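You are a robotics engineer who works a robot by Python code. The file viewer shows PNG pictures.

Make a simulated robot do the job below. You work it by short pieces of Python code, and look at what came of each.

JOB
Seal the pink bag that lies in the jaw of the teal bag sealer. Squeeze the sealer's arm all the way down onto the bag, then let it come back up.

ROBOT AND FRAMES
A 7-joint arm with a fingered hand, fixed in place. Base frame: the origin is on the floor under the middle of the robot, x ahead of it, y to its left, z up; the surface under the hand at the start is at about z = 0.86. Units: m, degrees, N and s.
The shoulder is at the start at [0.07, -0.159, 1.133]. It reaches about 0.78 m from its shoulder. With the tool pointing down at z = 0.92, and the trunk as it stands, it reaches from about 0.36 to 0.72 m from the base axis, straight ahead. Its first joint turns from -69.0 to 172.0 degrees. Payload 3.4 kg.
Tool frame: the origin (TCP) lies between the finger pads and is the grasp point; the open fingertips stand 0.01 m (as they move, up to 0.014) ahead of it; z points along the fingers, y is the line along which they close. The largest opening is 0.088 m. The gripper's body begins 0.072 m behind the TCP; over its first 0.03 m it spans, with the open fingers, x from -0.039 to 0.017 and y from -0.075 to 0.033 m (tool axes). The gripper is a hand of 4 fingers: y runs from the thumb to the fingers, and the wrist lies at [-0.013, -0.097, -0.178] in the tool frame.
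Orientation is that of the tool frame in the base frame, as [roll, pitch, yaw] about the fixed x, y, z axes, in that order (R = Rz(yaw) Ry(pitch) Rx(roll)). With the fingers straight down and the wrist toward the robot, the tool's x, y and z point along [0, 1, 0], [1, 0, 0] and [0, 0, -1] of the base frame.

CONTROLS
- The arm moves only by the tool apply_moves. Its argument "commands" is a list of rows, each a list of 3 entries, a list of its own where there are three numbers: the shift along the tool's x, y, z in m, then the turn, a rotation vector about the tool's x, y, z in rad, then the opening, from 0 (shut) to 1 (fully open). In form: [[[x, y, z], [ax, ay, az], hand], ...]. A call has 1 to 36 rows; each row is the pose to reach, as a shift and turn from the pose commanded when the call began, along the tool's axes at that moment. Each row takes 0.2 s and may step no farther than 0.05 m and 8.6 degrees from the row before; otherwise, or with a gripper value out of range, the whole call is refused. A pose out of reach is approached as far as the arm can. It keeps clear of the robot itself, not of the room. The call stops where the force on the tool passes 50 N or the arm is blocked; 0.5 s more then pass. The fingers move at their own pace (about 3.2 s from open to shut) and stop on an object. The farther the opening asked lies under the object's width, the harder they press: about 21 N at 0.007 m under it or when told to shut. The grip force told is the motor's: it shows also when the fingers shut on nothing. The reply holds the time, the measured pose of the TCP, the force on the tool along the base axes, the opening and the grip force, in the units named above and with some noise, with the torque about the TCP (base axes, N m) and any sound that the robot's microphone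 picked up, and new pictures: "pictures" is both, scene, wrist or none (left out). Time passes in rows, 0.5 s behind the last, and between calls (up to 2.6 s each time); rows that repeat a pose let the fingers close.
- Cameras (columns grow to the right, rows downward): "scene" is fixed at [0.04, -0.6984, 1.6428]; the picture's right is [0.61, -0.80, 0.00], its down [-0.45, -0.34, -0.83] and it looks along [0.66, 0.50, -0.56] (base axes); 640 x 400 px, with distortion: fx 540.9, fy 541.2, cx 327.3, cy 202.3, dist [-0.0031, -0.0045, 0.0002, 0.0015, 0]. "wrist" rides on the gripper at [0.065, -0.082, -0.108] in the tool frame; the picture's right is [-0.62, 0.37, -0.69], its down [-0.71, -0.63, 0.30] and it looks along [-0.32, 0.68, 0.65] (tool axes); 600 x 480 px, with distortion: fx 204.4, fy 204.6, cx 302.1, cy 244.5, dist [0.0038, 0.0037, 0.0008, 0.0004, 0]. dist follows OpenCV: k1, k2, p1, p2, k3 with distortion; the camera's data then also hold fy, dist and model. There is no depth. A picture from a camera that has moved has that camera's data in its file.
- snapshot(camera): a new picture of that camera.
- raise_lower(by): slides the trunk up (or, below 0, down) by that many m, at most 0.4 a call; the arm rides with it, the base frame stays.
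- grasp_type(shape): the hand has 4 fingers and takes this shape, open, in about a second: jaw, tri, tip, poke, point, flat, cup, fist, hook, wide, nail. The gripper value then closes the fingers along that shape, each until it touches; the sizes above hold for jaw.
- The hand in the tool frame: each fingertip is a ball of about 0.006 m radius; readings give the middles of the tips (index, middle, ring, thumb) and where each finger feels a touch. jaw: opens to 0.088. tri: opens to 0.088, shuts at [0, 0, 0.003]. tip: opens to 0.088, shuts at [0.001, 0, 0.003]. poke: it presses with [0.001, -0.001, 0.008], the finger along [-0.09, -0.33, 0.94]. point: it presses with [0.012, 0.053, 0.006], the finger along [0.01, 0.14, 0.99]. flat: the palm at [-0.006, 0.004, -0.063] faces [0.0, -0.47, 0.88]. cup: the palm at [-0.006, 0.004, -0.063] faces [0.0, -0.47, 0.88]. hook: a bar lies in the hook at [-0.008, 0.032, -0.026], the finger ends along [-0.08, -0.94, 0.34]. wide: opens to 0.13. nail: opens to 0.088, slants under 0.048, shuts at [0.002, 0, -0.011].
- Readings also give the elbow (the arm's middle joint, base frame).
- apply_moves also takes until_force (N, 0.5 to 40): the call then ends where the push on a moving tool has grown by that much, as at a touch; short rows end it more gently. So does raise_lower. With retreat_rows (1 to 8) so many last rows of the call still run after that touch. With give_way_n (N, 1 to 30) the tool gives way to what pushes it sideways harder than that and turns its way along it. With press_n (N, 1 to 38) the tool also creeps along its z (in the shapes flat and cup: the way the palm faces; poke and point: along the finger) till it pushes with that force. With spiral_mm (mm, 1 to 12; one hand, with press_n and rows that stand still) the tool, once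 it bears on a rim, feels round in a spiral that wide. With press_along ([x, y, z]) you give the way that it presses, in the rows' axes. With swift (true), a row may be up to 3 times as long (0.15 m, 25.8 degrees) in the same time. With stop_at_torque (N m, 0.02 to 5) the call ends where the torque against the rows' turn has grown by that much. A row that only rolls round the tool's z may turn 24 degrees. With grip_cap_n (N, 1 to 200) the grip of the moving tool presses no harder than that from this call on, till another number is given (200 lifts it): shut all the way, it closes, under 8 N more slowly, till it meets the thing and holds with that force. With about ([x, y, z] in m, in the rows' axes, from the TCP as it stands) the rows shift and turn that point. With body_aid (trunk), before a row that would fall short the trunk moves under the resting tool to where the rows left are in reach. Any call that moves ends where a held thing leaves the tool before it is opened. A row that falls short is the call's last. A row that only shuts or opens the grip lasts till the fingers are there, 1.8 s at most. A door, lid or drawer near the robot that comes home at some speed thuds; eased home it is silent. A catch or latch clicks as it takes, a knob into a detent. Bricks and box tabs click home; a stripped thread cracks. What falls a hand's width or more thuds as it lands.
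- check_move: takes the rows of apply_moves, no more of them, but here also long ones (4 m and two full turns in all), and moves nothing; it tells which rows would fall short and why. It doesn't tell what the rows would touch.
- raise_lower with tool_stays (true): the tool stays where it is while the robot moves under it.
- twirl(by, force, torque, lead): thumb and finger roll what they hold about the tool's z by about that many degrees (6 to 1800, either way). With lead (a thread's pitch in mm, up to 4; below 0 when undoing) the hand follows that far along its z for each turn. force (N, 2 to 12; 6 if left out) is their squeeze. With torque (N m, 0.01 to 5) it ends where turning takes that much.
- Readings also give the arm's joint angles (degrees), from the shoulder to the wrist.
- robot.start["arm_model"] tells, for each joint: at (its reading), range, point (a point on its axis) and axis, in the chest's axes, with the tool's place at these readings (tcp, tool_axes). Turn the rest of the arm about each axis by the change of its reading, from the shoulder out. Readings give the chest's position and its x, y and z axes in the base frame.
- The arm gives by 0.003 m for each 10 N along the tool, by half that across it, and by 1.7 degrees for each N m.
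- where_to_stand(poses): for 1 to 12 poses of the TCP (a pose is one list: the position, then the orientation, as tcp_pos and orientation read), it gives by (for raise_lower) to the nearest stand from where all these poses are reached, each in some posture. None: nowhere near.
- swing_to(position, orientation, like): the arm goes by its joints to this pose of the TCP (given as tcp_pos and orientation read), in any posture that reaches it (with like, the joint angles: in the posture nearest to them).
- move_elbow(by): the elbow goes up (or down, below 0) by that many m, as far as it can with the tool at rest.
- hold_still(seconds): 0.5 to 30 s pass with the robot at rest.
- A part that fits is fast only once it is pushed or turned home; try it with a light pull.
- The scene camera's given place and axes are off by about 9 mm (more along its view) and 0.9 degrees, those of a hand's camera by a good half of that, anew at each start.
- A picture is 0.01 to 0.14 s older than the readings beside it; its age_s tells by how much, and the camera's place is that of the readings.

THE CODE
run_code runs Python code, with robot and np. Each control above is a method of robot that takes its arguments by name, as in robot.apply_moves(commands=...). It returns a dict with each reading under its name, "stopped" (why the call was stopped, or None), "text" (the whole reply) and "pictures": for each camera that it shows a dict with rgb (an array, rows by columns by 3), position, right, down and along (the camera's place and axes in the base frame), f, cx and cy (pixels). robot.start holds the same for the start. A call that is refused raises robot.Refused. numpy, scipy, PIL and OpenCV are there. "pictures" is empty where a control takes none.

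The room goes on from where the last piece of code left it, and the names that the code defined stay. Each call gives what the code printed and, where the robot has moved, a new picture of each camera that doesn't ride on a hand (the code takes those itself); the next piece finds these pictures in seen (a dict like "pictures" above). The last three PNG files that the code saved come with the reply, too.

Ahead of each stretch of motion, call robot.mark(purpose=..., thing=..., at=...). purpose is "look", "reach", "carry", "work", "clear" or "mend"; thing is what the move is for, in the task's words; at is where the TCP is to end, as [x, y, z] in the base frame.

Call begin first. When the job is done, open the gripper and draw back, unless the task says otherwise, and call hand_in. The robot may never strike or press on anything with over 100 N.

Request:
begin()

```text
The code runs in /workdir/runs/start0.
time: 0.0
tcp_pos: [0.3195, -0.4482, 1.2331]
orientation: [179.9, 0.0, 90.1]
wrist_force: [0.0, 0.0, -0.3]
moment: [0.01, 0.01, 0.02]
opening: 0.0876
grasp_force: 0.1
shape: jaw
fingertips: [[0.005, 0.0495, 0.0017], [-0.0091, 0.0497, 0.0024], [-0.0227, 0.0506, 0.0002], [0.0005, -0.0503, 0.0011]]
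joint angles: [148.4, -4.1, -92.8, 92.8, -111.6, 93.1, 90.2]
elbow: [0.2171, -0.1654, 1.3721]
trunk travel left (down, up): [-0.756, 0.084]
chest position: [0.0003, -0.0027, 1.1326]
chest axes: [[1.0, 0.0, -0.0002], [0.0, 1.0, 0.0014], [0.0002, -0.0014, 1.0]]
at 0 s; pictures: scene
```

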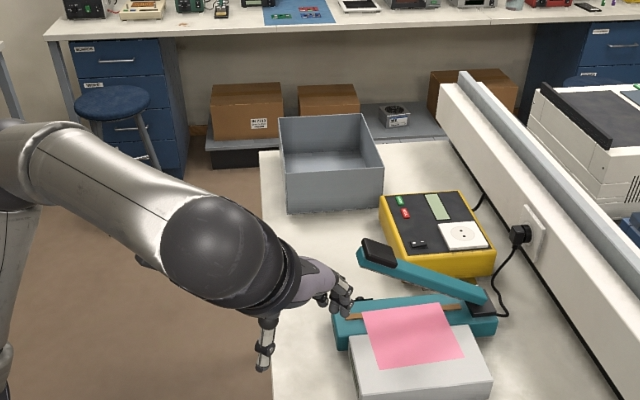

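```python
from PIL import Image
import json
print(robot.start.keys())
print(robot.start['arm_model'])
s=robot.snapshot(camera='scene'); w=robot.snapshot(camera='wrist')
print(s.keys())
S0=s['pictures']['scene']; W0=w['pictures']['wrist']
for p in (S0,W0):
    print({k:v for k,v in p.items() if k!='rgb'})
Image.fromarray(S0['rgb']).crop((300,180,560,400)).resize((1300,1100),Image.BICUBIC).save('s0c.png')
Image.fromarray(W0['rgb']).resize((1200,960),Image.BICUBIC).save('w0.png')
```

```text
dict_keys(['stopped', 'text', 'time', 'tcp_pos', 'orientation', 'wrist_force', 'moment', 'opening', 'grasp_force', 'shape', 'fingertips', 'joint angles', 'elbow', 'trunk travel left (down, up)', 'chest position', 'chest axes', 'pictures', 'arm_model'])
{'at': [148.42, -4.12, -92.84, 92.75, -111.6, 93.09, 90.24], 'range': [[-66.0, 170.0], [-23.0, 147.0], [-147.0, 147.0], [2.0, 144.0], [-164.0, 164.0], [-115.0, 115.0], [-172.0, 172.0]], 'point': [[0.0698, -0.0906, 0.0004], [0.0698, -0.1572, 0.0005], [0.1136, -0.1511, 0.0718], [0.2157, -0.1653, 0.2407], [0.2278, -0.2579, 0.2695], [0.222, -0.4564, 0.279], [0.2551, -0.4565, 0.235]], 'axis': [[0.0, -1.0, 0.0014], [0.852, -0.0007, -0.5235], [0.5222, 0.073, 0.8497], [0.8528, -0.0501, -0.5198], [-0.0296, -0.9984, 0.0476], [0.7987, 0.005, 0.6017], [0.6017, -0.0019, -0.7987]], 'slides': [False, False, False, False, False, False, False], 'tcp': [0.3188, -0.4442, 0.1011], 'tool_axes': [[0.0006, 1.0, -0.0019], [1.0, -0.0006, -0.0001], [-0.0001, -0.0019, -1.0]]}
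dict_keys(['stopped', 'text', 'taken', 'pictures'])
{'position': array([ 0.04  , -0.6984,  1.6428]), 'right': array([ 0.6061, -0.7954,  0.    ]), 'down': array([-0.447 , -0.3406, -0.8272]), 'along': array([ 0.6579,  0.5013, -0.562 ]), 'f': 540.9, 'cx': 327.3, 'cy': 202.3, 'fy': 541.2, 'dist': array([-0.0031, -0.0045,  0.0002,  0.0015,  0.    ]), 'model': 'radial', 'age_s': 0.095}
{'position': array([ 0.2368, -0.3835,  1.3416]), 'right': array([ 0.3678, -0.6213,  0.6919]), 'down': array([-0.6317, -0.7129, -0.3044]), 'along': array([ 0.6824, -0.3251, -0.6547]), 'f': 204.4, 'cx': 302.1, 'cy': 244.5, 'fy': 204.6, 'dist': array([0.0038, 0.0037, 0.0008, 0.0004, 0.    ]), 'model': 'radial', 'age_s': 0.029}
at 0 s; pictures: s0c.png, w0.png
```

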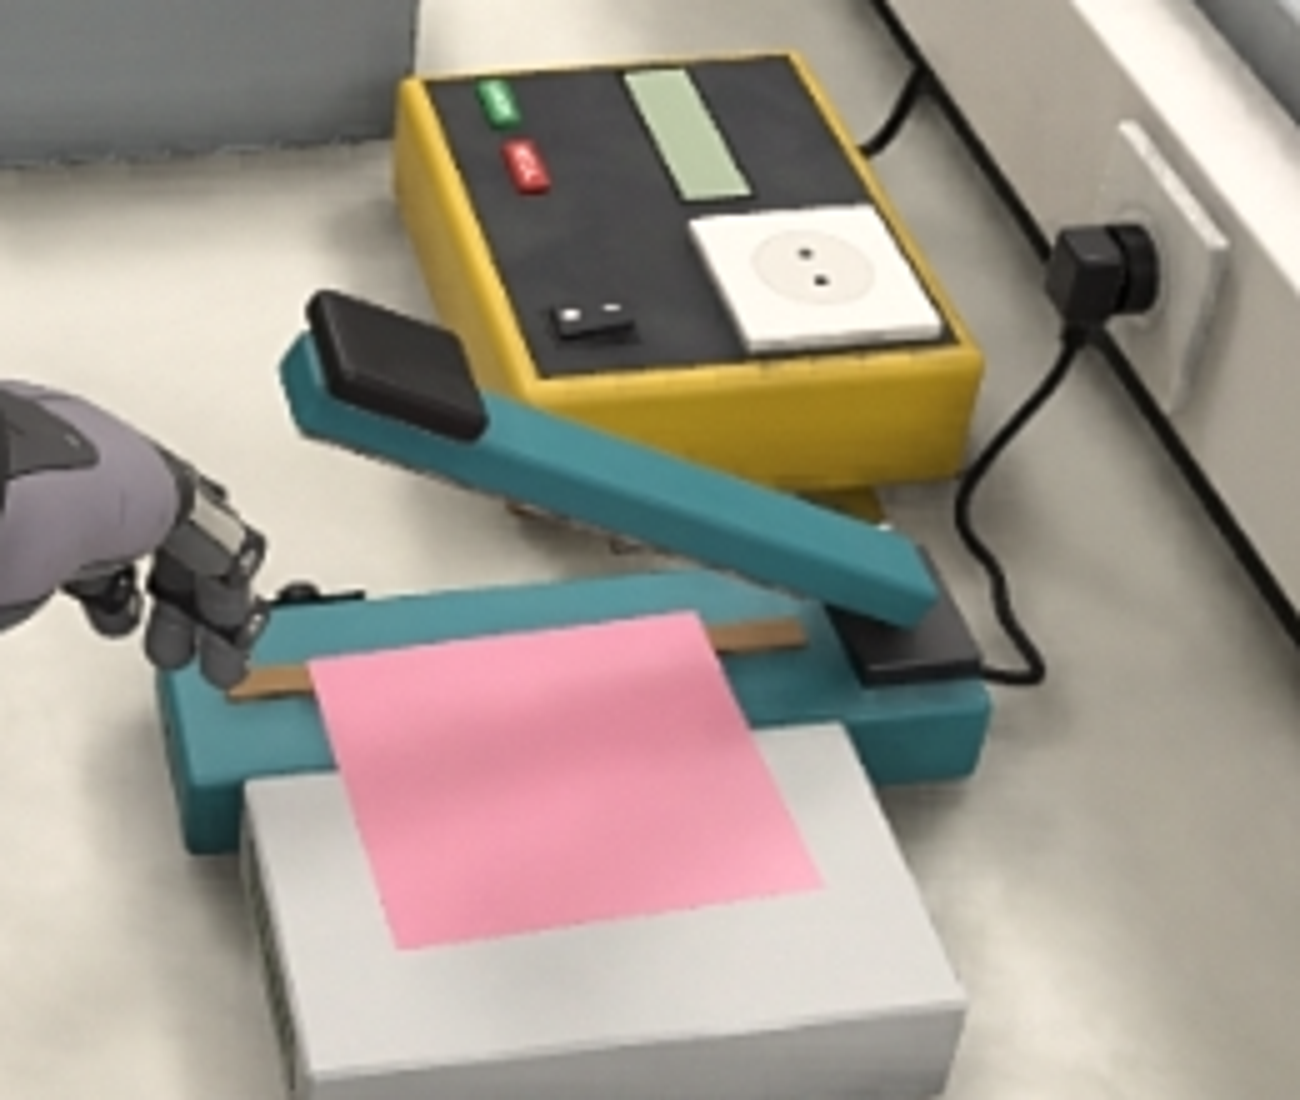

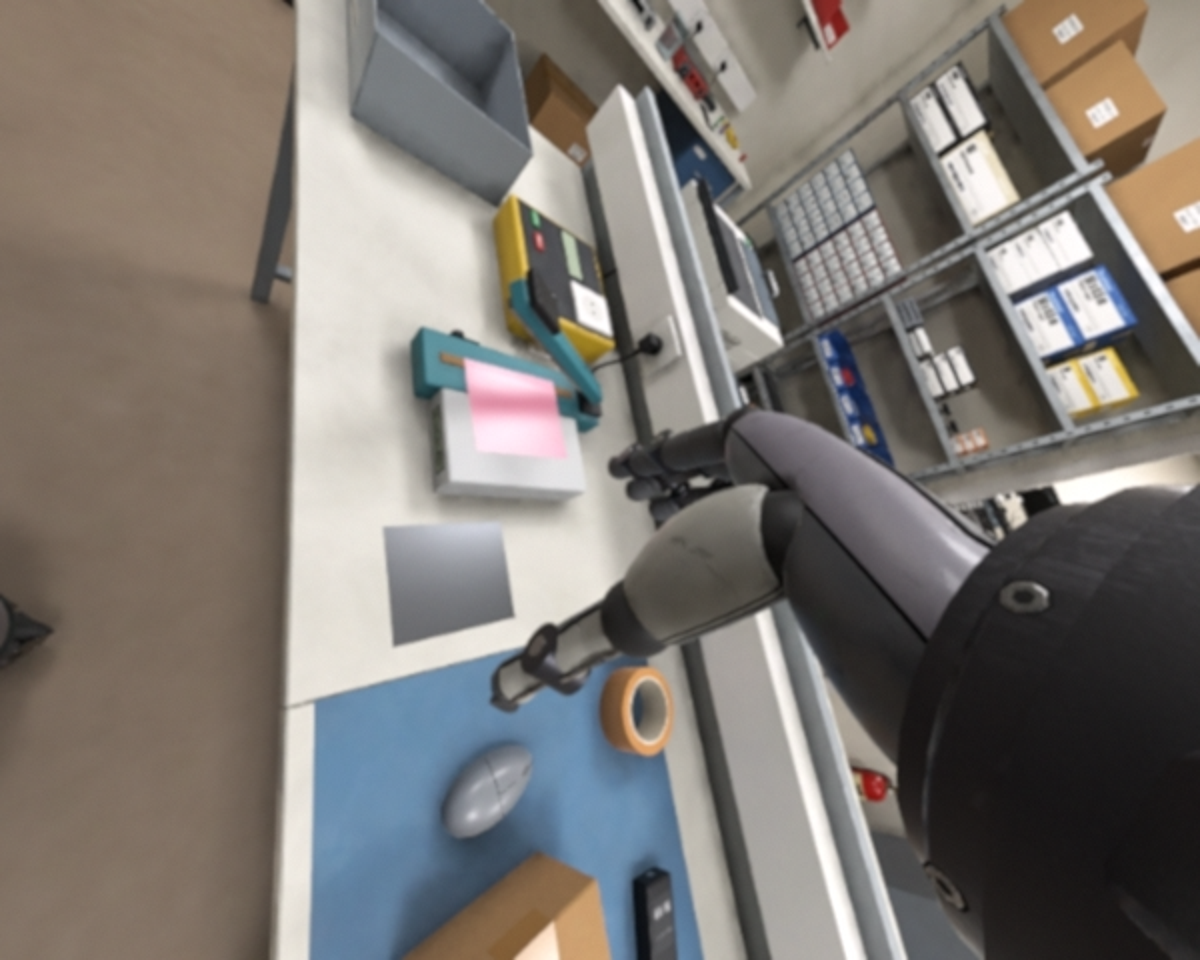

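```python
def avg(cam,n=6):
    ps=[robot.snapshot(camera=cam)['pictures'][cam] for i in range(n)]
    p=dict(ps[0]); p['rgb']=np.mean([q['rgb'].astype(float) for q in ps],0).round().astype(np.uint8); return p
S0=avg('scene'); W0=avg('wrist')
Image.fromarray(W0['rgb']).crop((195,115,325,260)).resize((1170,1305),Image.BICUBIC).save('w0c.png')
Image.fromarray(S0['rgb']).crop((320,225,520,400)).resize((1400,1225),Image.BICUBIC).save('s0c.png')
```

```text
at 0 s; pictures: w0c.png, s0c.png
```

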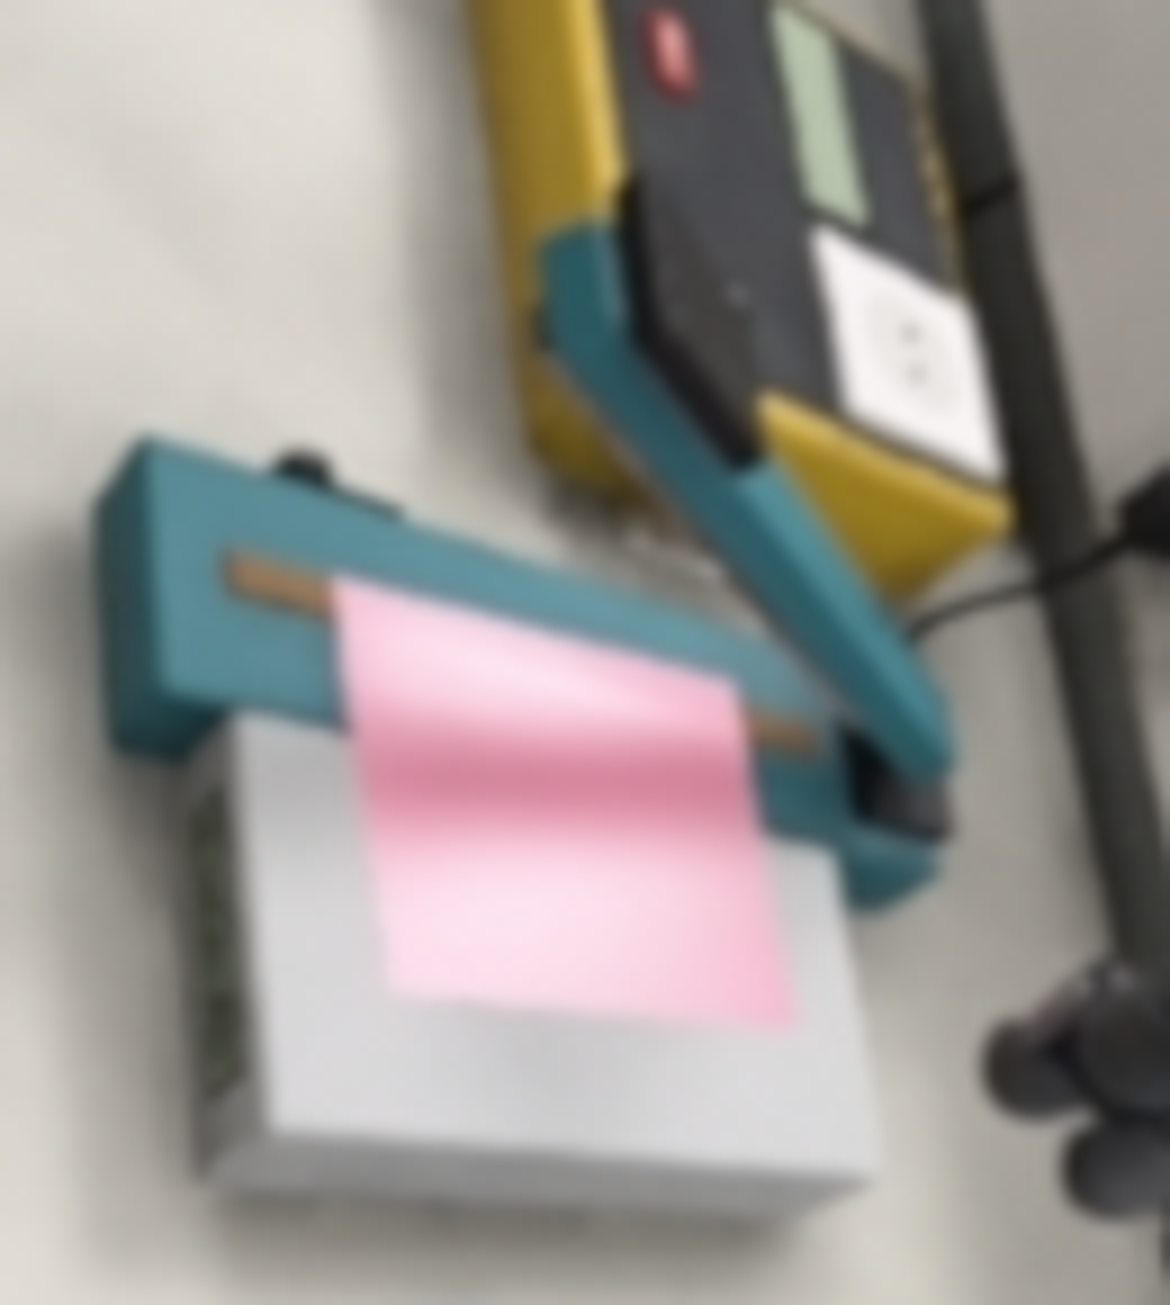

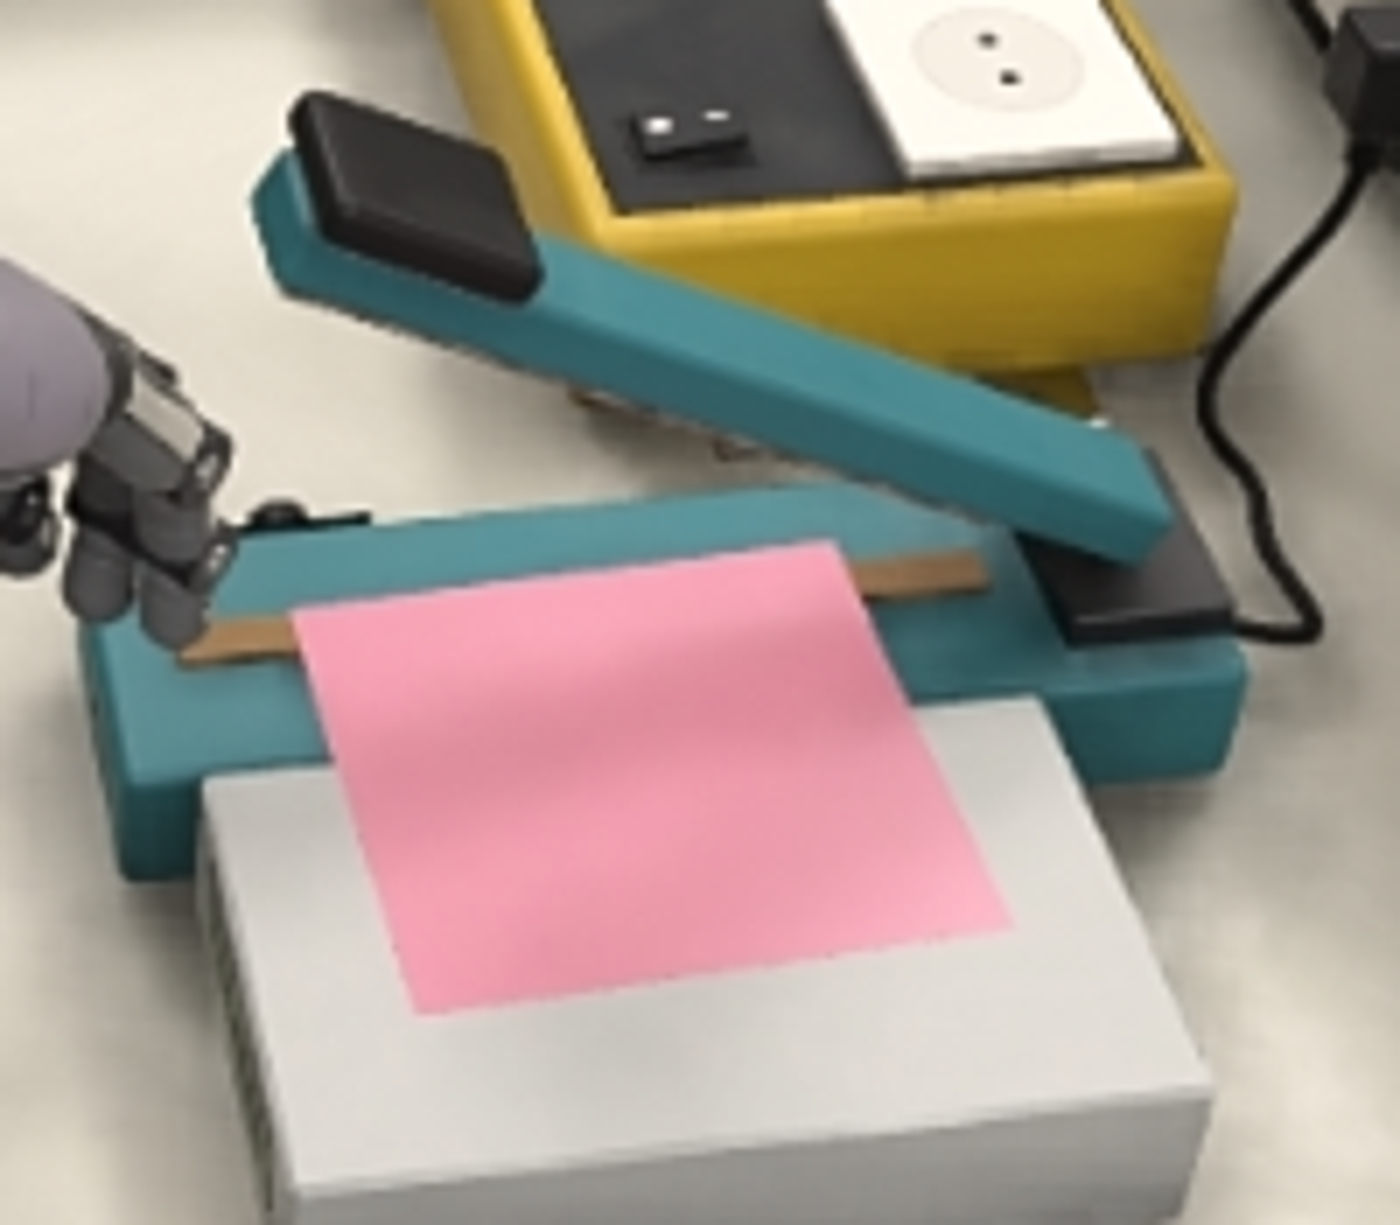

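```python
import cv2
from scipy.spatial.transform import Rotation as Rot
np.set_printoptions(precision=4,suppress=True,linewidth=150)
def KK(p): return np.array([[p['f'],0,p['cx']],[0,p['fy'],p['cy']],[0,0,1.]])
def ray(p,uv):
    n=cv2.undistortPoints(np.array([[uv]],float),KK(p),np.array(p['dist'],float))[0,0]
    d=n[0]*p['right']+n[1]*p['down']+p['along']; return np.array(p['position']),d/np.linalg.norm(d)
def proj(p,X):
    X=np.atleast_2d(X)-p['position']; c=np.stack([X@p['right'],X@p['down'],X@p['along']],1)
    return cv2.projectPoints(c,np.zeros(3),np.zeros(3),KK(p),np.array(p['dist'],float))[0][:,0]
def tri(obs):
    A=np.zeros((3,3));b=np.zeros(3);rs=[ray(p,uv) for p,uv in obs]
    for o,d in rs:
        M=np.eye(3)-np.outer(d,d);A+=M;b+=M@o
    X=np.linalg.solve(A,b)
    return X,[np.linalg.norm(np.cross(X-o,d)) for o,d in rs]
def onz(p,uv,z):
    o,d=ray(p,uv);return o+d*(z-o[2])/d[2]
sc=lambda x,y:(320+x/7-.5,225+y/7-.5)
wc=lambda x,y:(195+x/9-.5,115+y/9-.5)
pts={'bagFL':((291,609),(332,574)),'bagFR':((833,540),(735,683)),'bagNR':((1015,927),(798,1030)),'bagNL':((417,1016),(392,993)),
'boxNL':((298,1192),(272,1135)),'boxNR':((1213,1088),(880,1175)),'boxFR':((1040,698),(835,850)),'boxFL':((203,780),(235,712)),
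'stripNL':((180,660),(228,590)),'stripNR':((990,582),(820,752)),'baseNLtop':((128,782),(162,692)),'baseNLbot':((122,880),(115,750)),
'padNL':((335,215),(655,325)),'padFL':((305,92),(632,178)),'padNR':((540,268),(760,445)),
'sock_NL':((905,168),(848,400)),'sock_NR':((1178,145),(1003,475)),'hingeNR':((1232,608),(950,822)),'armend':((1172,520),(952,765))}
for k,(a,b) in pts.items():
    X,e=tri([(S0,sc(*a)),(W0,wc(*b))]);print(k,X,np.round(e,4))
```

```text
bagFL [ 0.6387 -0.3196  0.9214] [0.0005 0.0005]
bagFR [ 0.7479 -0.42    0.9207] [0.0005 0.0005]
bagNR [ 0.6627 -0.514   0.916 ] [0.0001 0.0001]
bagNL [ 0.5524 -0.4146  0.9178] [0.0003 0.0003]
boxNL [ 0.4962 -0.4191  0.9163] [0.0001 0.0001]
boxNR [ 0.6521 -0.5696  0.9102] [0.0001 0.0001]
boxFR [ 0.7371 -0.4859  0.9143] [0.0009 0.0009]
boxFL [ 0.5788 -0.3342  0.9199] [0.0001 0.0001]
stripNL [ 0.604  -0.3086  0.9238] [0.0009 0.0009]
stripNR [ 0.7641 -0.4585  0.9166] [0.0002 0.0002]
baseNLtop [ 0.5664 -0.3199  0.9199] [0.0006 0.0006]
baseNLbot [ 0.5642 -0.3207  0.8881] [0.0007 0.0007]
padNL [ 0.6214 -0.3376  1.0748] [0.0007 0.0007]
padFL [ 0.6542 -0.3072  1.0744] [0.0023 0.0023]
padNR [ 0.6615 -0.3709  1.0492] [0.0003 0.0003]
sock_NL [ 0.8737 -0.3742  0.9456] [0.0005 0.0005]
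sock_NR [ 0.9281 -0.4341  0.9486] [0.0005 0.0005]
hingeNR [ 0.7947 -0.5129  0.9176] [0.0015 0.0015]
armend [ 0.7912 -0.4938  0.939 ] [0.0001 0.0001]
at 0 s; pictures: none, as the robot has not moved
```

```python
from PIL import ImageDraw
st=robot.start
def RR(o): return Rot.from_euler('xyz',o,degrees=True).as_matrix()
R0=RR(st['orientation']);P0=np.array(st['tcp_pos'])
tips=P0+np.array(st['fingertips'])@R0.T
def show(p,box,k,name,P=None):
    im=Image.fromarray(p['rgb']).crop(box).resize(((box[2]-box[0])*k,(box[3]-box[1])*k),Image.BICUBIC)
    if P is not None:
        d=ImageDraw.Draw(im)
        for i,(u,v) in enumerate(proj(p,P)):
            x=(u+.5-box[0])*k;y=(v+.5-box[1])*k
            d.ellipse((x-4,y-4,x+4,y+4),outline=(255,0,0),width=2);d.text((x+6,y),str(i),fill=(255,0,0))
    im.save(name)
print(proj(S0,tips),proj(W0,tips))
show(S0,(240,250,380,390),8,'a.png',tips)
show(W0,(230,200,390,370),7,'b.png',tips)
show(S0,(240,90,560,300),4,'c.png')
```

```text
[[323.8964 302.181 ]
 [334.6505 308.3535]
 [345.7059 312.0783]
 [263.0092 364.4362]] [[312.756  236.0661]
 [321.6057 247.3836]
 [332.3079 256.4036]
 [259.2494 349.4642]]
at 0 s; pictures: a.png, b.png, c.png
```

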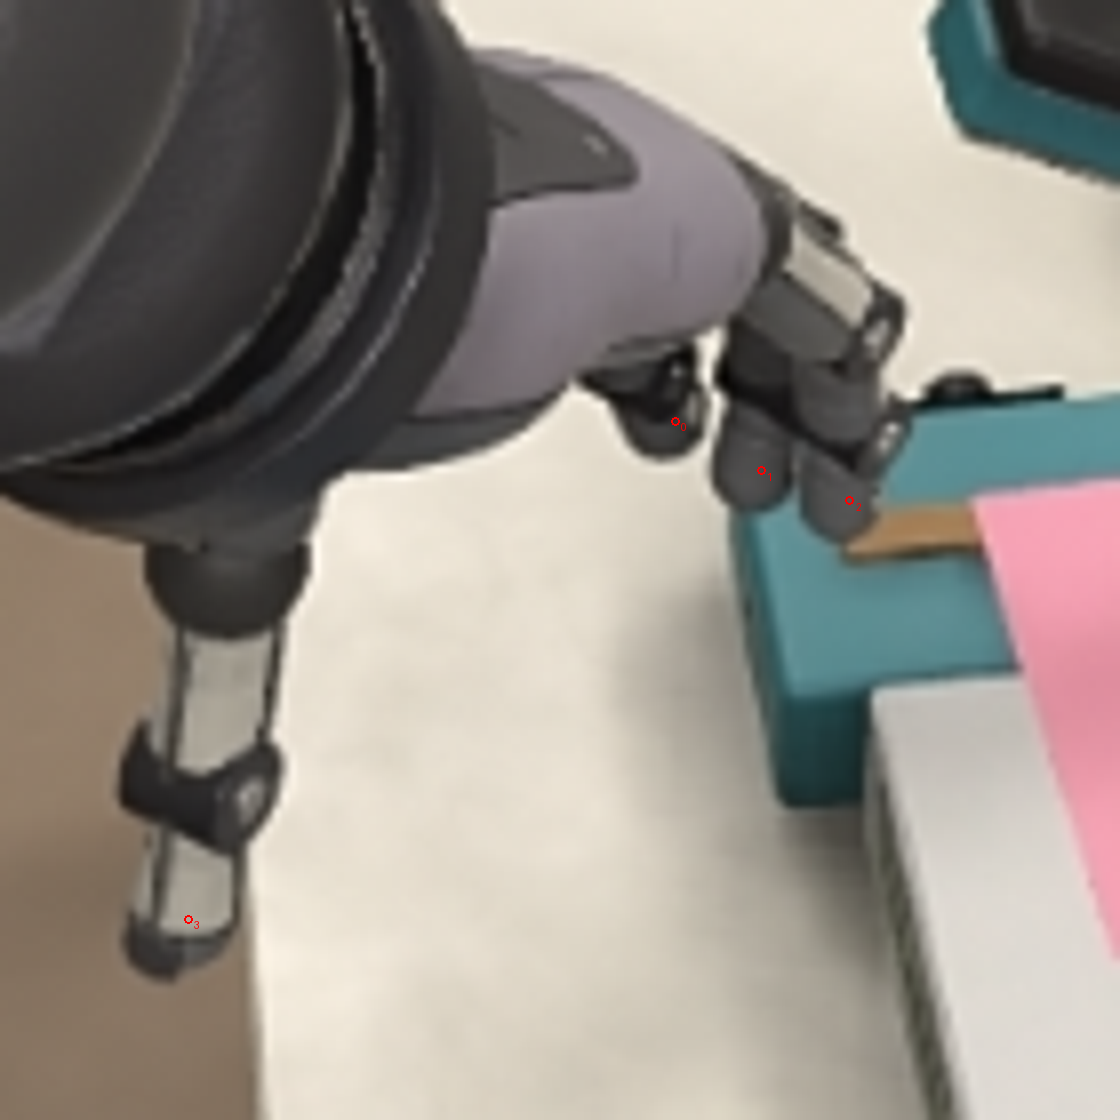

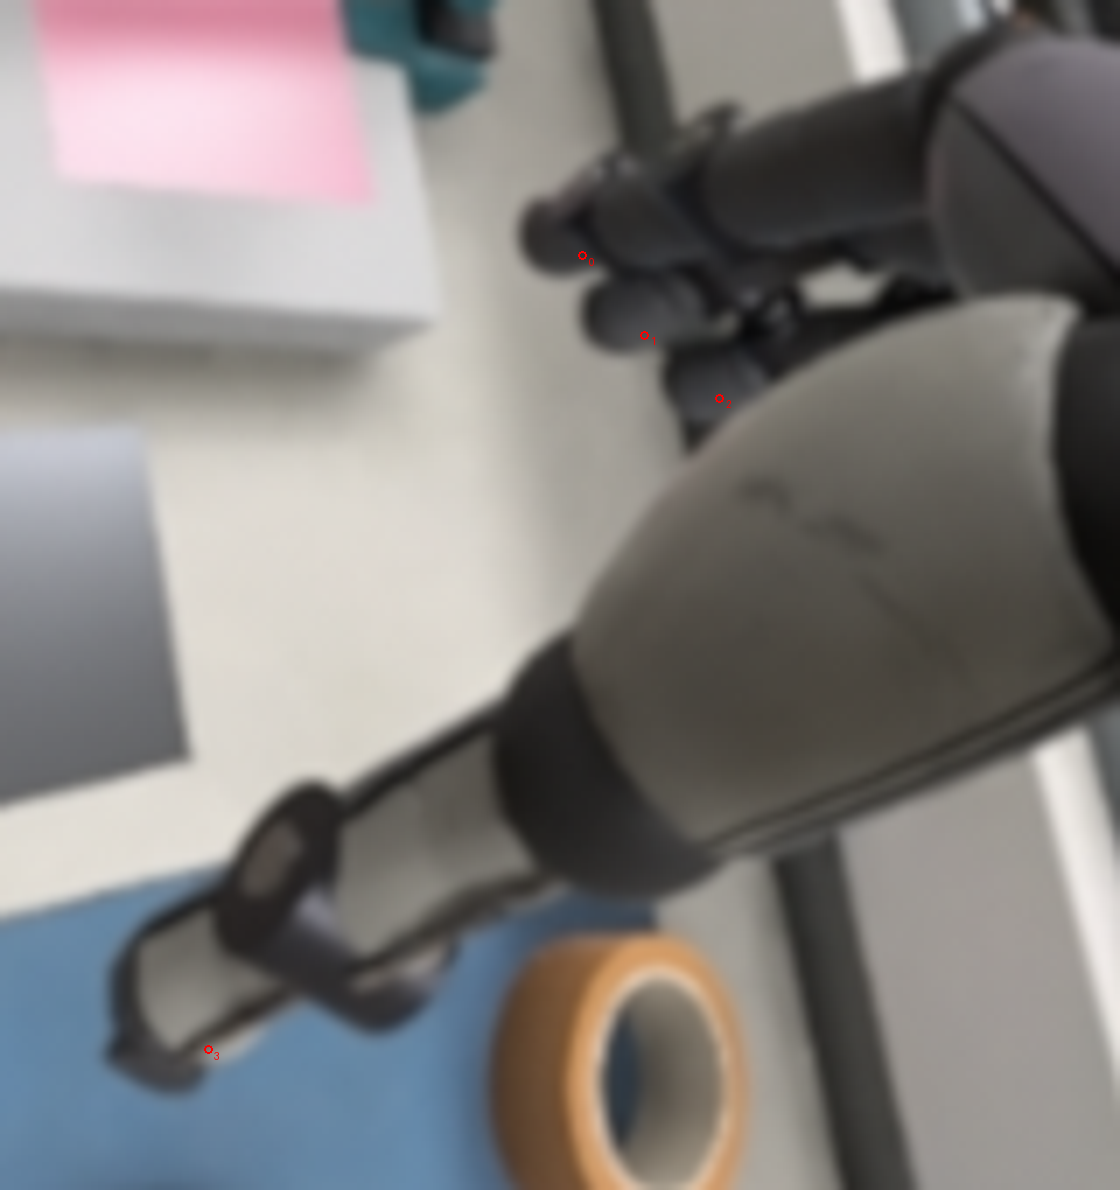

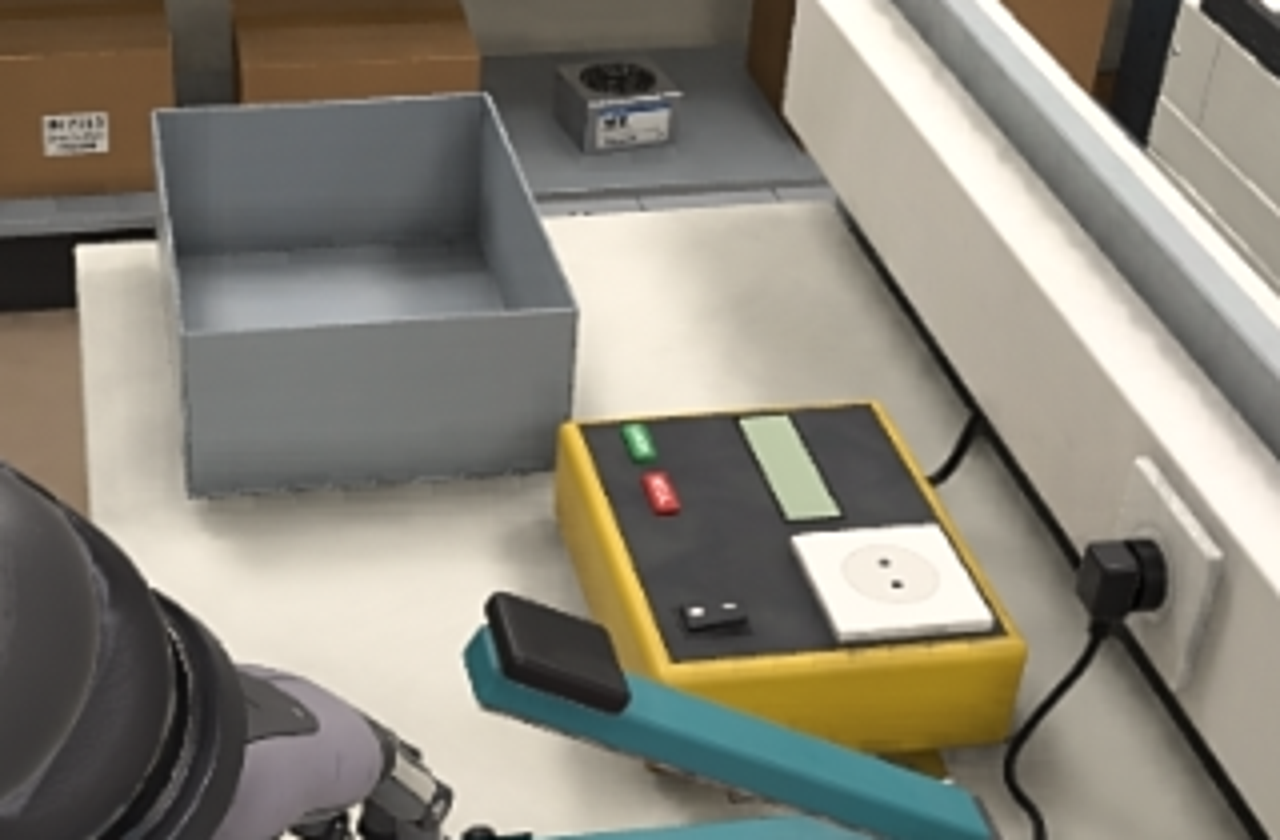

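```python
PALM=np.array([-0.006,0.004,-0.063]); PN=np.array([0,-0.47,0.88]);PN/=np.linalg.norm(PN)
a0=np.degrees(np.arctan2(.47,.88))
def Rtool(head,tilt):
    # head: heading of fingers; tilt: fingers' slope downward (deg)
    u=np.array([np.cos(np.radians(head)),np.sin(np.radians(head)),0]);z=np.array([0,0,-1.])
    R=np.stack([np.cross(u,z),u,z],1)
    return R@Rot.from_rotvec([np.radians(tilt-a0),0,0]).as_matrix()
print(Rtool(-43,0)@PN, Rtool(-43,28)@PN)
def row(Pc,Rc,P,R,g=1.0):
    return [list(map(float,Rc.T@(P-Pc))),list(map(float,Rot.from_matrix(Rc.T@R).as_rotvec())),g]
def tcp_for(palm,R): return np.array(palm)-R@PALM
for off in ([0,0,0],[0.02,0.012,-0.02]):
  for t0 in (28,15):
    rows=[]
    for palm,t in (([0.64,-0.335,1.15],t0),([0.656,-0.338,1.062],t0),([0.635,-0.318,1.01],14),([0.626,-0.31,0.95],0)):
        R=Rtool(-43,t);rows.append(row(P0,R0,tcp_for(np.array(palm)+off,R),R))
    print(off,t0,robot.check_move(commands=rows)['text'])
```

```text
[ 0. -0. -1.] [-0.3433  0.3202 -0.8829]
[0, 0, 0] 28 would fall short: row 1, 2, 3, 4 (row 1: joint 7 at its end (1 is at the shoulder); short by 0.018 m and 2.0 degrees; another posture of the arm reaches the last pose; with body_aid the robot looks for a place from which the rows are in reach)
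fingertips at the last pose, as now bent (base frame): [[0.684, -0.349, 0.913], [0.675, -0.36, 0.913], [0.665, -0.369, 0.916], [0.616, -0.293, 0.868]]
[0, 0, 0] 15 would fall short: row 1, 2, 3, 4 (row 1: the arm would meet the robot's body; short by 0.028 m and 4.0 degrees; another posture of the arm reaches the last pose; with body_aid the robot looks for a place from which the rows are in reach)
fingertips at the last pose, as now bent (base frame): [[0.684, -0.349, 0.913], [0.675, -0.36, 0.913], [0.665, -0.369, 0.916], [0.616, -0.293, 0.868]]
[0.02, 0.012, -0.02] 28 would fall short: row 1, 2, 3, 4 (row 1: joint 7 at its end (1 is at the shoulder); short by 0.031 m and 3.0 degrees; another posture of the arm reaches the last pose; with body_aid the robot looks for a place from which the rows are in reach)
fingertips at the last pose, as now bent (base frame): [[0.704, -0.337, 0.893], [0.695, -0.348, 0.893], [0.685, -0.357, 0.895], [0.636, -0.281, 0.848]]
[0.02, 0.012, -0.02] 15 would fall short: row 1, 2, 3, 4 (row 1: the arm would meet the robot's body; short by 0.039 m and 4.0 degrees; another posture of the arm reaches the last pose; with body_aid the robot looks for a place from which the rows are in reach)
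fingertips at the last pose, as now bent (base frame): [[0.704, -0.337, 0.893], [0.695, -0.348, 0.893], [0.685, -0.357, 0.895], [0.636, -0.281, 0.848]]
at 0 s; pictures: scene
```

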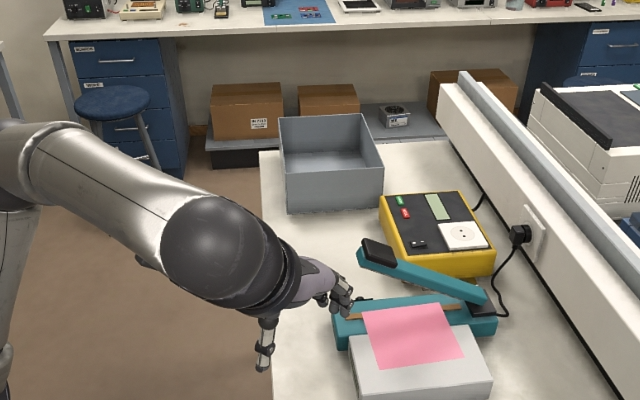

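```python
hd=-43
U=np.array([np.cos(np.radians(hd)),np.sin(np.radians(hd)),0]);Z=np.array([0,0,1.]);AX=np.cross(Z,U)
def Rp(head,t): return Rot.from_rotvec(AX*np.radians(t)).as_matrix()@Rtool(head,0)
print(Rp(0,28)@PN)
for head in (-20,-10,0,10,20):
  for t0 in (28,15):
   for off in ([0,0,0],[0.02,0.012,-0.02]):
    rows=[]
    for palm,t in (([0.64,-0.335,1.15],t0),([0.656,-0.338,1.062],t0),([0.635,-0.318,1.01],14),([0.626,-0.31,0.95],0)):
        R=Rp(head,t);rows.append(row(P0,R0,tcp_for(np.array(palm)+off,R),R))
    print(head,t0,off,robot.check_move(commands=rows)['text'].split('\n')[0][:170])
```

```text
[-0.3433  0.3202 -0.8829]
-20 28 [0, 0, 0] every row is in reach
-20 28 [0.02, 0.012, -0.02] every row is in reach
-20 15 [0, 0, 0] every row is in reach
-20 15 [0.02, 0.012, -0.02] every row is in reach
-10 28 [0, 0, 0] every row is in reach
-10 28 [0.02, 0.012, -0.02] every row is in reach
-10 15 [0, 0, 0] every row is in reach
-10 15 [0.02, 0.012, -0.02] every row is in reach
0 28 [0, 0, 0] every row is in reach
0 28 [0.02, 0.012, -0.02] every row is in reach
0 15 [0, 0, 0] every row is in reach
0 15 [0.02, 0.012, -0.02] every row is in reach
10 28 [0, 0, 0] every row is in reach
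10 28 [0.02, 0.012, -0.02] every row is in reach
10 15 [0, 0, 0] every row is in reach
10 15 [0.02, 0.012, -0.02] every row is in reach
20 28 [0, 0, 0] every row is in reach
20 28 [0.02, 0.012, -0.02] every row is in reach
20 15 [0, 0, 0] every row is in reach
20 15 [0.02, 0.012, -0.02] every row is in reach
at 0 s; pictures: scene
```

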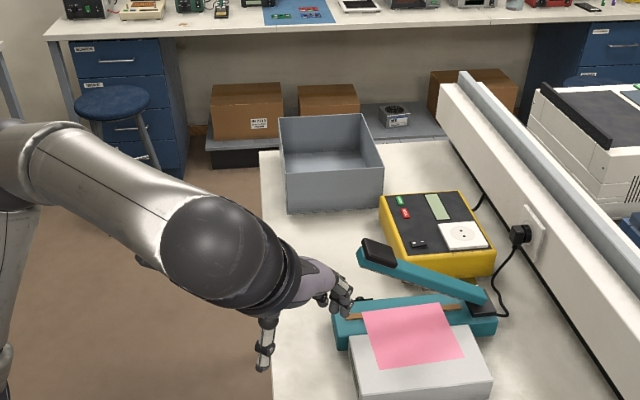

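```python
HEAD=-10
Pc,Rc=P0.copy(),R0.copy()
def brief(r):
    print({k:r.get(k) for k in ('stopped','time','tcp_pos','orientation','wrist_force','moment','opening','joint angles')})
def go(poses,**kw):
    global Pc,Rc
    r=robot.apply_moves(commands=[row(Pc,Rc,P,R) for P,R in poses],**kw)
    if r['stopped'] is None and 'press_n' not in kw: Pc,Rc=poses[-1]
    else: Pc,Rc=np.array(r['tcp_pos']),RR(r['orientation'])
    return r
def line(P1,R1,n,ease=True):
    rv=Rot.from_matrix(Rc.T@R1).as_rotvec();out=[]
    for i in range(1,n+1):
        s=i/n
        if ease: s=s*s*(3-2*s)
        out.append((Pc+(P1-Pc)*s,Rc@Rot.from_rotvec(rv*s).as_matrix()))
    return out
R1=Rp(HEAD,26);P1=tcp_for([0.655,-0.338,1.145],R1)
robot.mark(purpose='reach',thing="the sealer's arm",at=list(map(float,P1)))
r=robot.grasp_type(shape='flat');print(r['text'])
print([(np.array(t)-PALM)@PN for t in r['fingertips']])
r=go(line(P1,R1,14),pictures='both');print(r['text'])
W1=avg('wrist');S1=avg('scene');r1=r
show(W1,(0,0,600,480),2,'w1.png')
show(S1,(270,140,520,360),5,'s1.png')
```

```text
time: 0.9
tcp_pos: [0.3199, -0.4481, 1.2334]
orientation: [-180.0, -0.1, 90.1]
wrist_force: [0.4, -0.4, 0.0]
moment: [0.0, 0.0, -0.02]
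opening: 0.0001
grasp_force: 0.0
shape: flat
fingertips: [[0.0098, 0.0791, -0.0185], [-0.0083, 0.0848, -0.0113], [-0.0267, 0.0796, -0.0188], [0.0419, 0.0425, -0.0385]]
joint angles: [148.4, -4.1, -92.8, 92.6, -111.6, 93.1, 90.4]
elbow: [0.2171, -0.1654, 1.3721]
trunk travel left (down, up): [-0.756, 0.084]
chest position: [0.0003, -0.0027, 1.1326]
chest axes: [[1.0, 0.0, -0.0002], [0.0, 1.0, 0.0014], [0.0002, -0.0014, 1.0]]
[np.float64(0.0038721101759776983), np.float64(0.007537734538791704), np.float64(0.00337193337612969), np.float64(0.0034731715660788866)]
time: 4.9
tcp_pos: [0.6622, -0.3177, 1.0849]
orientation: [174.5, -13.7, 77.1]
wrist_force: [-0.6, 1.1, -0.8]
moment: [0.0, -0.05, -0.01]
opening: 0.0001
grasp_force: 0.1
shape: flat
fingertips: [[0.009, 0.0781, -0.0173], [-0.009, 0.0884, -0.0154], [-0.0283, 0.083, -0.0201], [0.0344, 0.0471, -0.0398]]
joint angles: [116.2, -9.7, -67.7, 64.1, -82.9, 60.8, 138.6]
elbow: [0.3254, -0.1399, 1.2488]
joints allow a turn about the tool's z of: [20.0, -50.0]
trunk travel left (down, up): [-0.756, 0.084]
chest position: [0.0008, -0.0011, 1.1337]
chest axes: [[1.0, 0.0, -0.0009], [0.0, 1.0, 0.001], [0.0009, -0.001, 1.0]]
at 5 s; pictures: scene, w1.png, s1.png
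```

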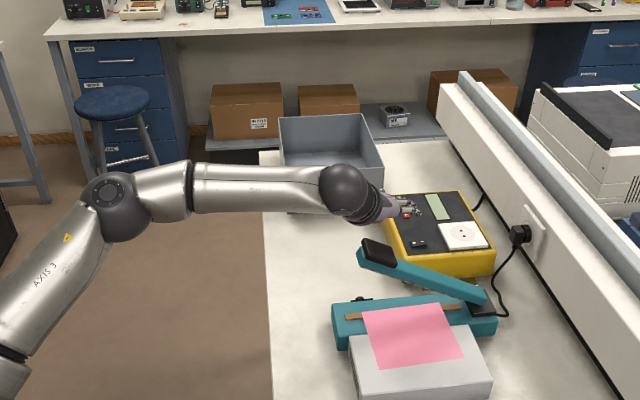

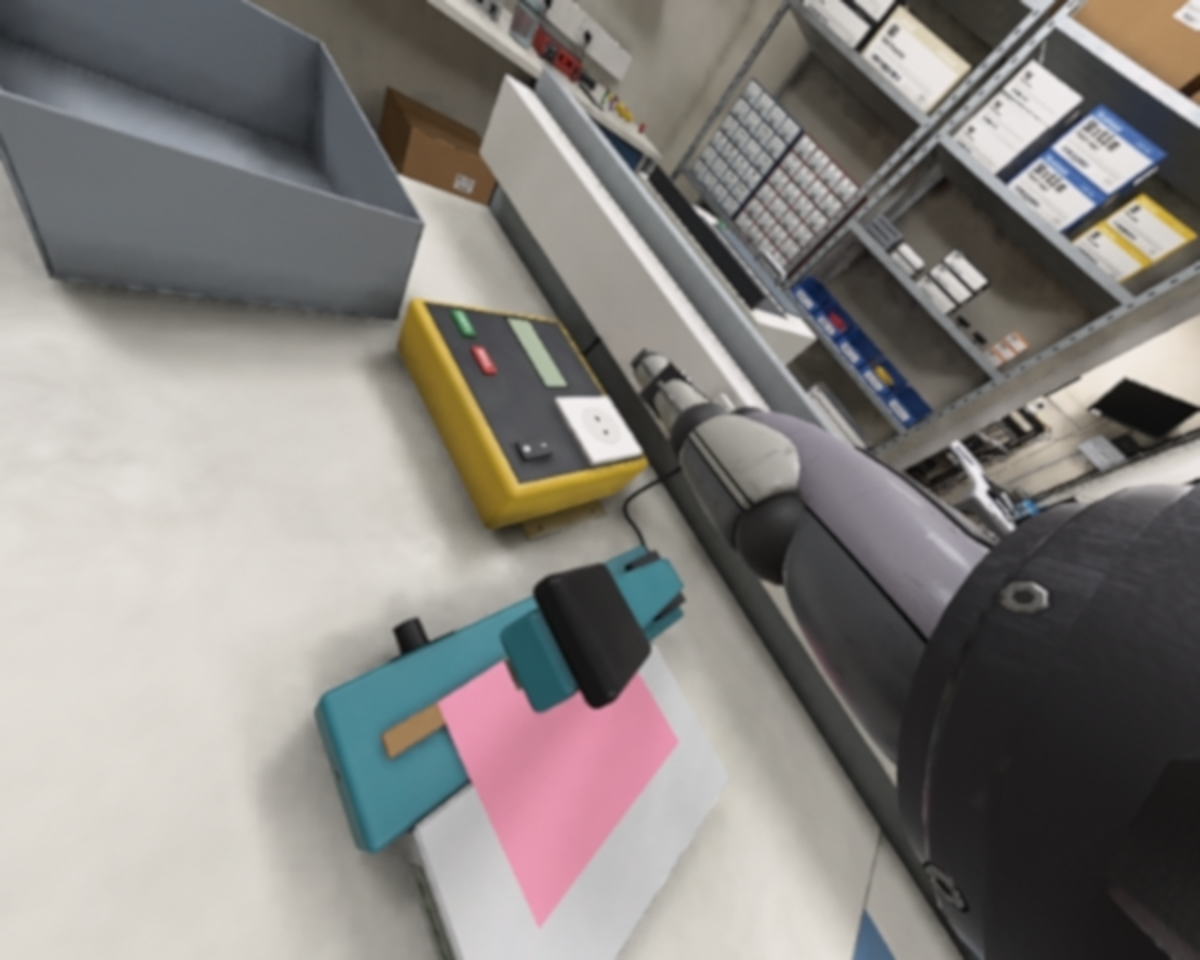

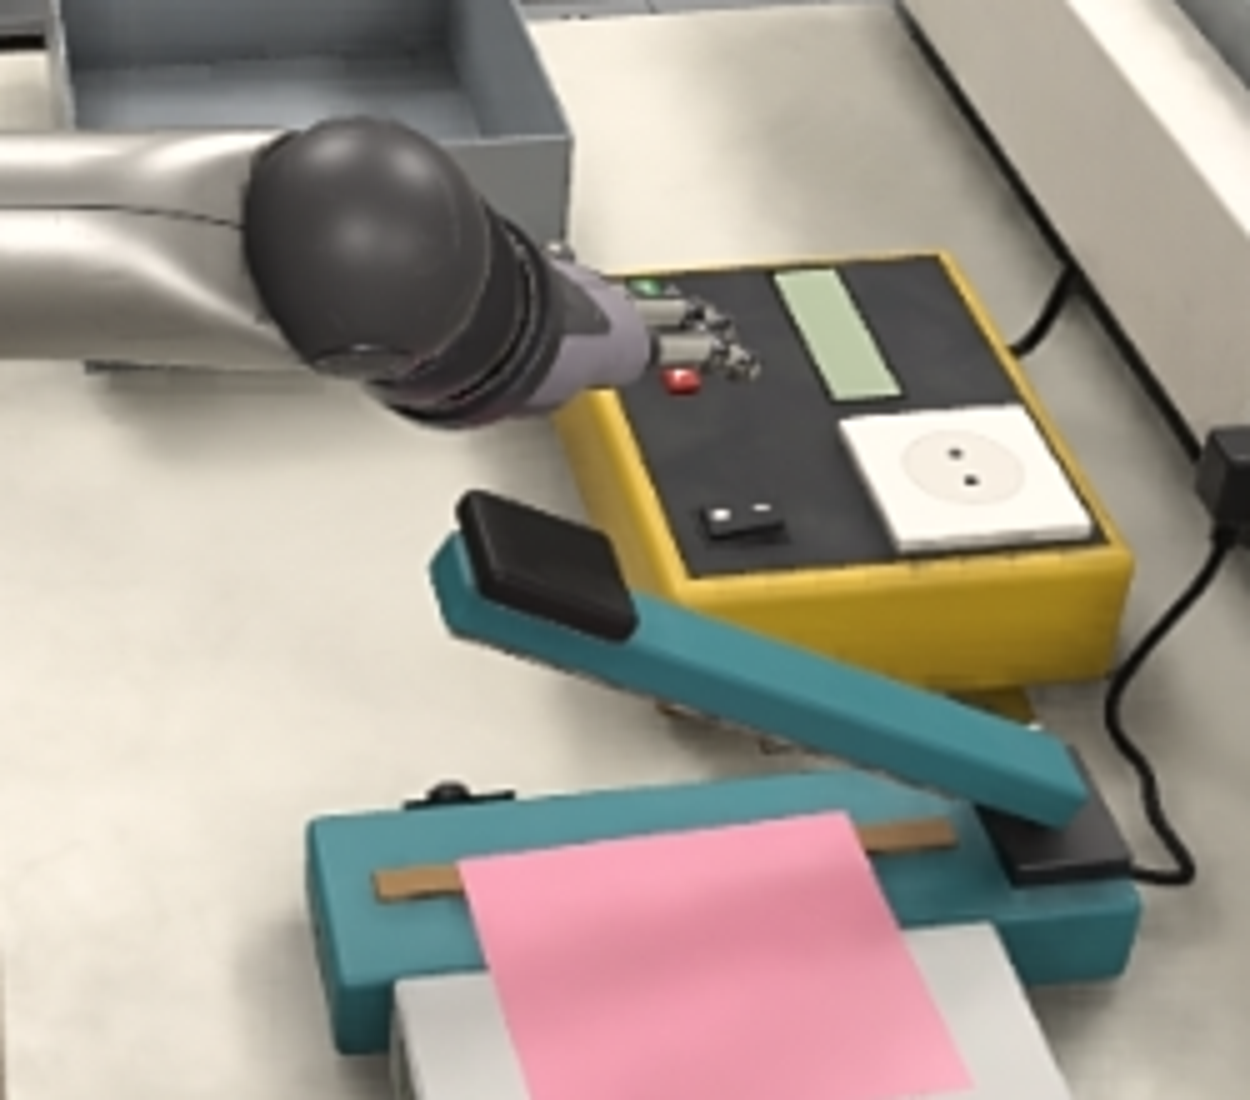

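```python
show(W1,(150,260,380,480),6,'w1c.png')
show(S1,(320,225,520,400),7,'s1c.png')
```

```text
at 5 s; pictures: w1c.png, s1c.png
```

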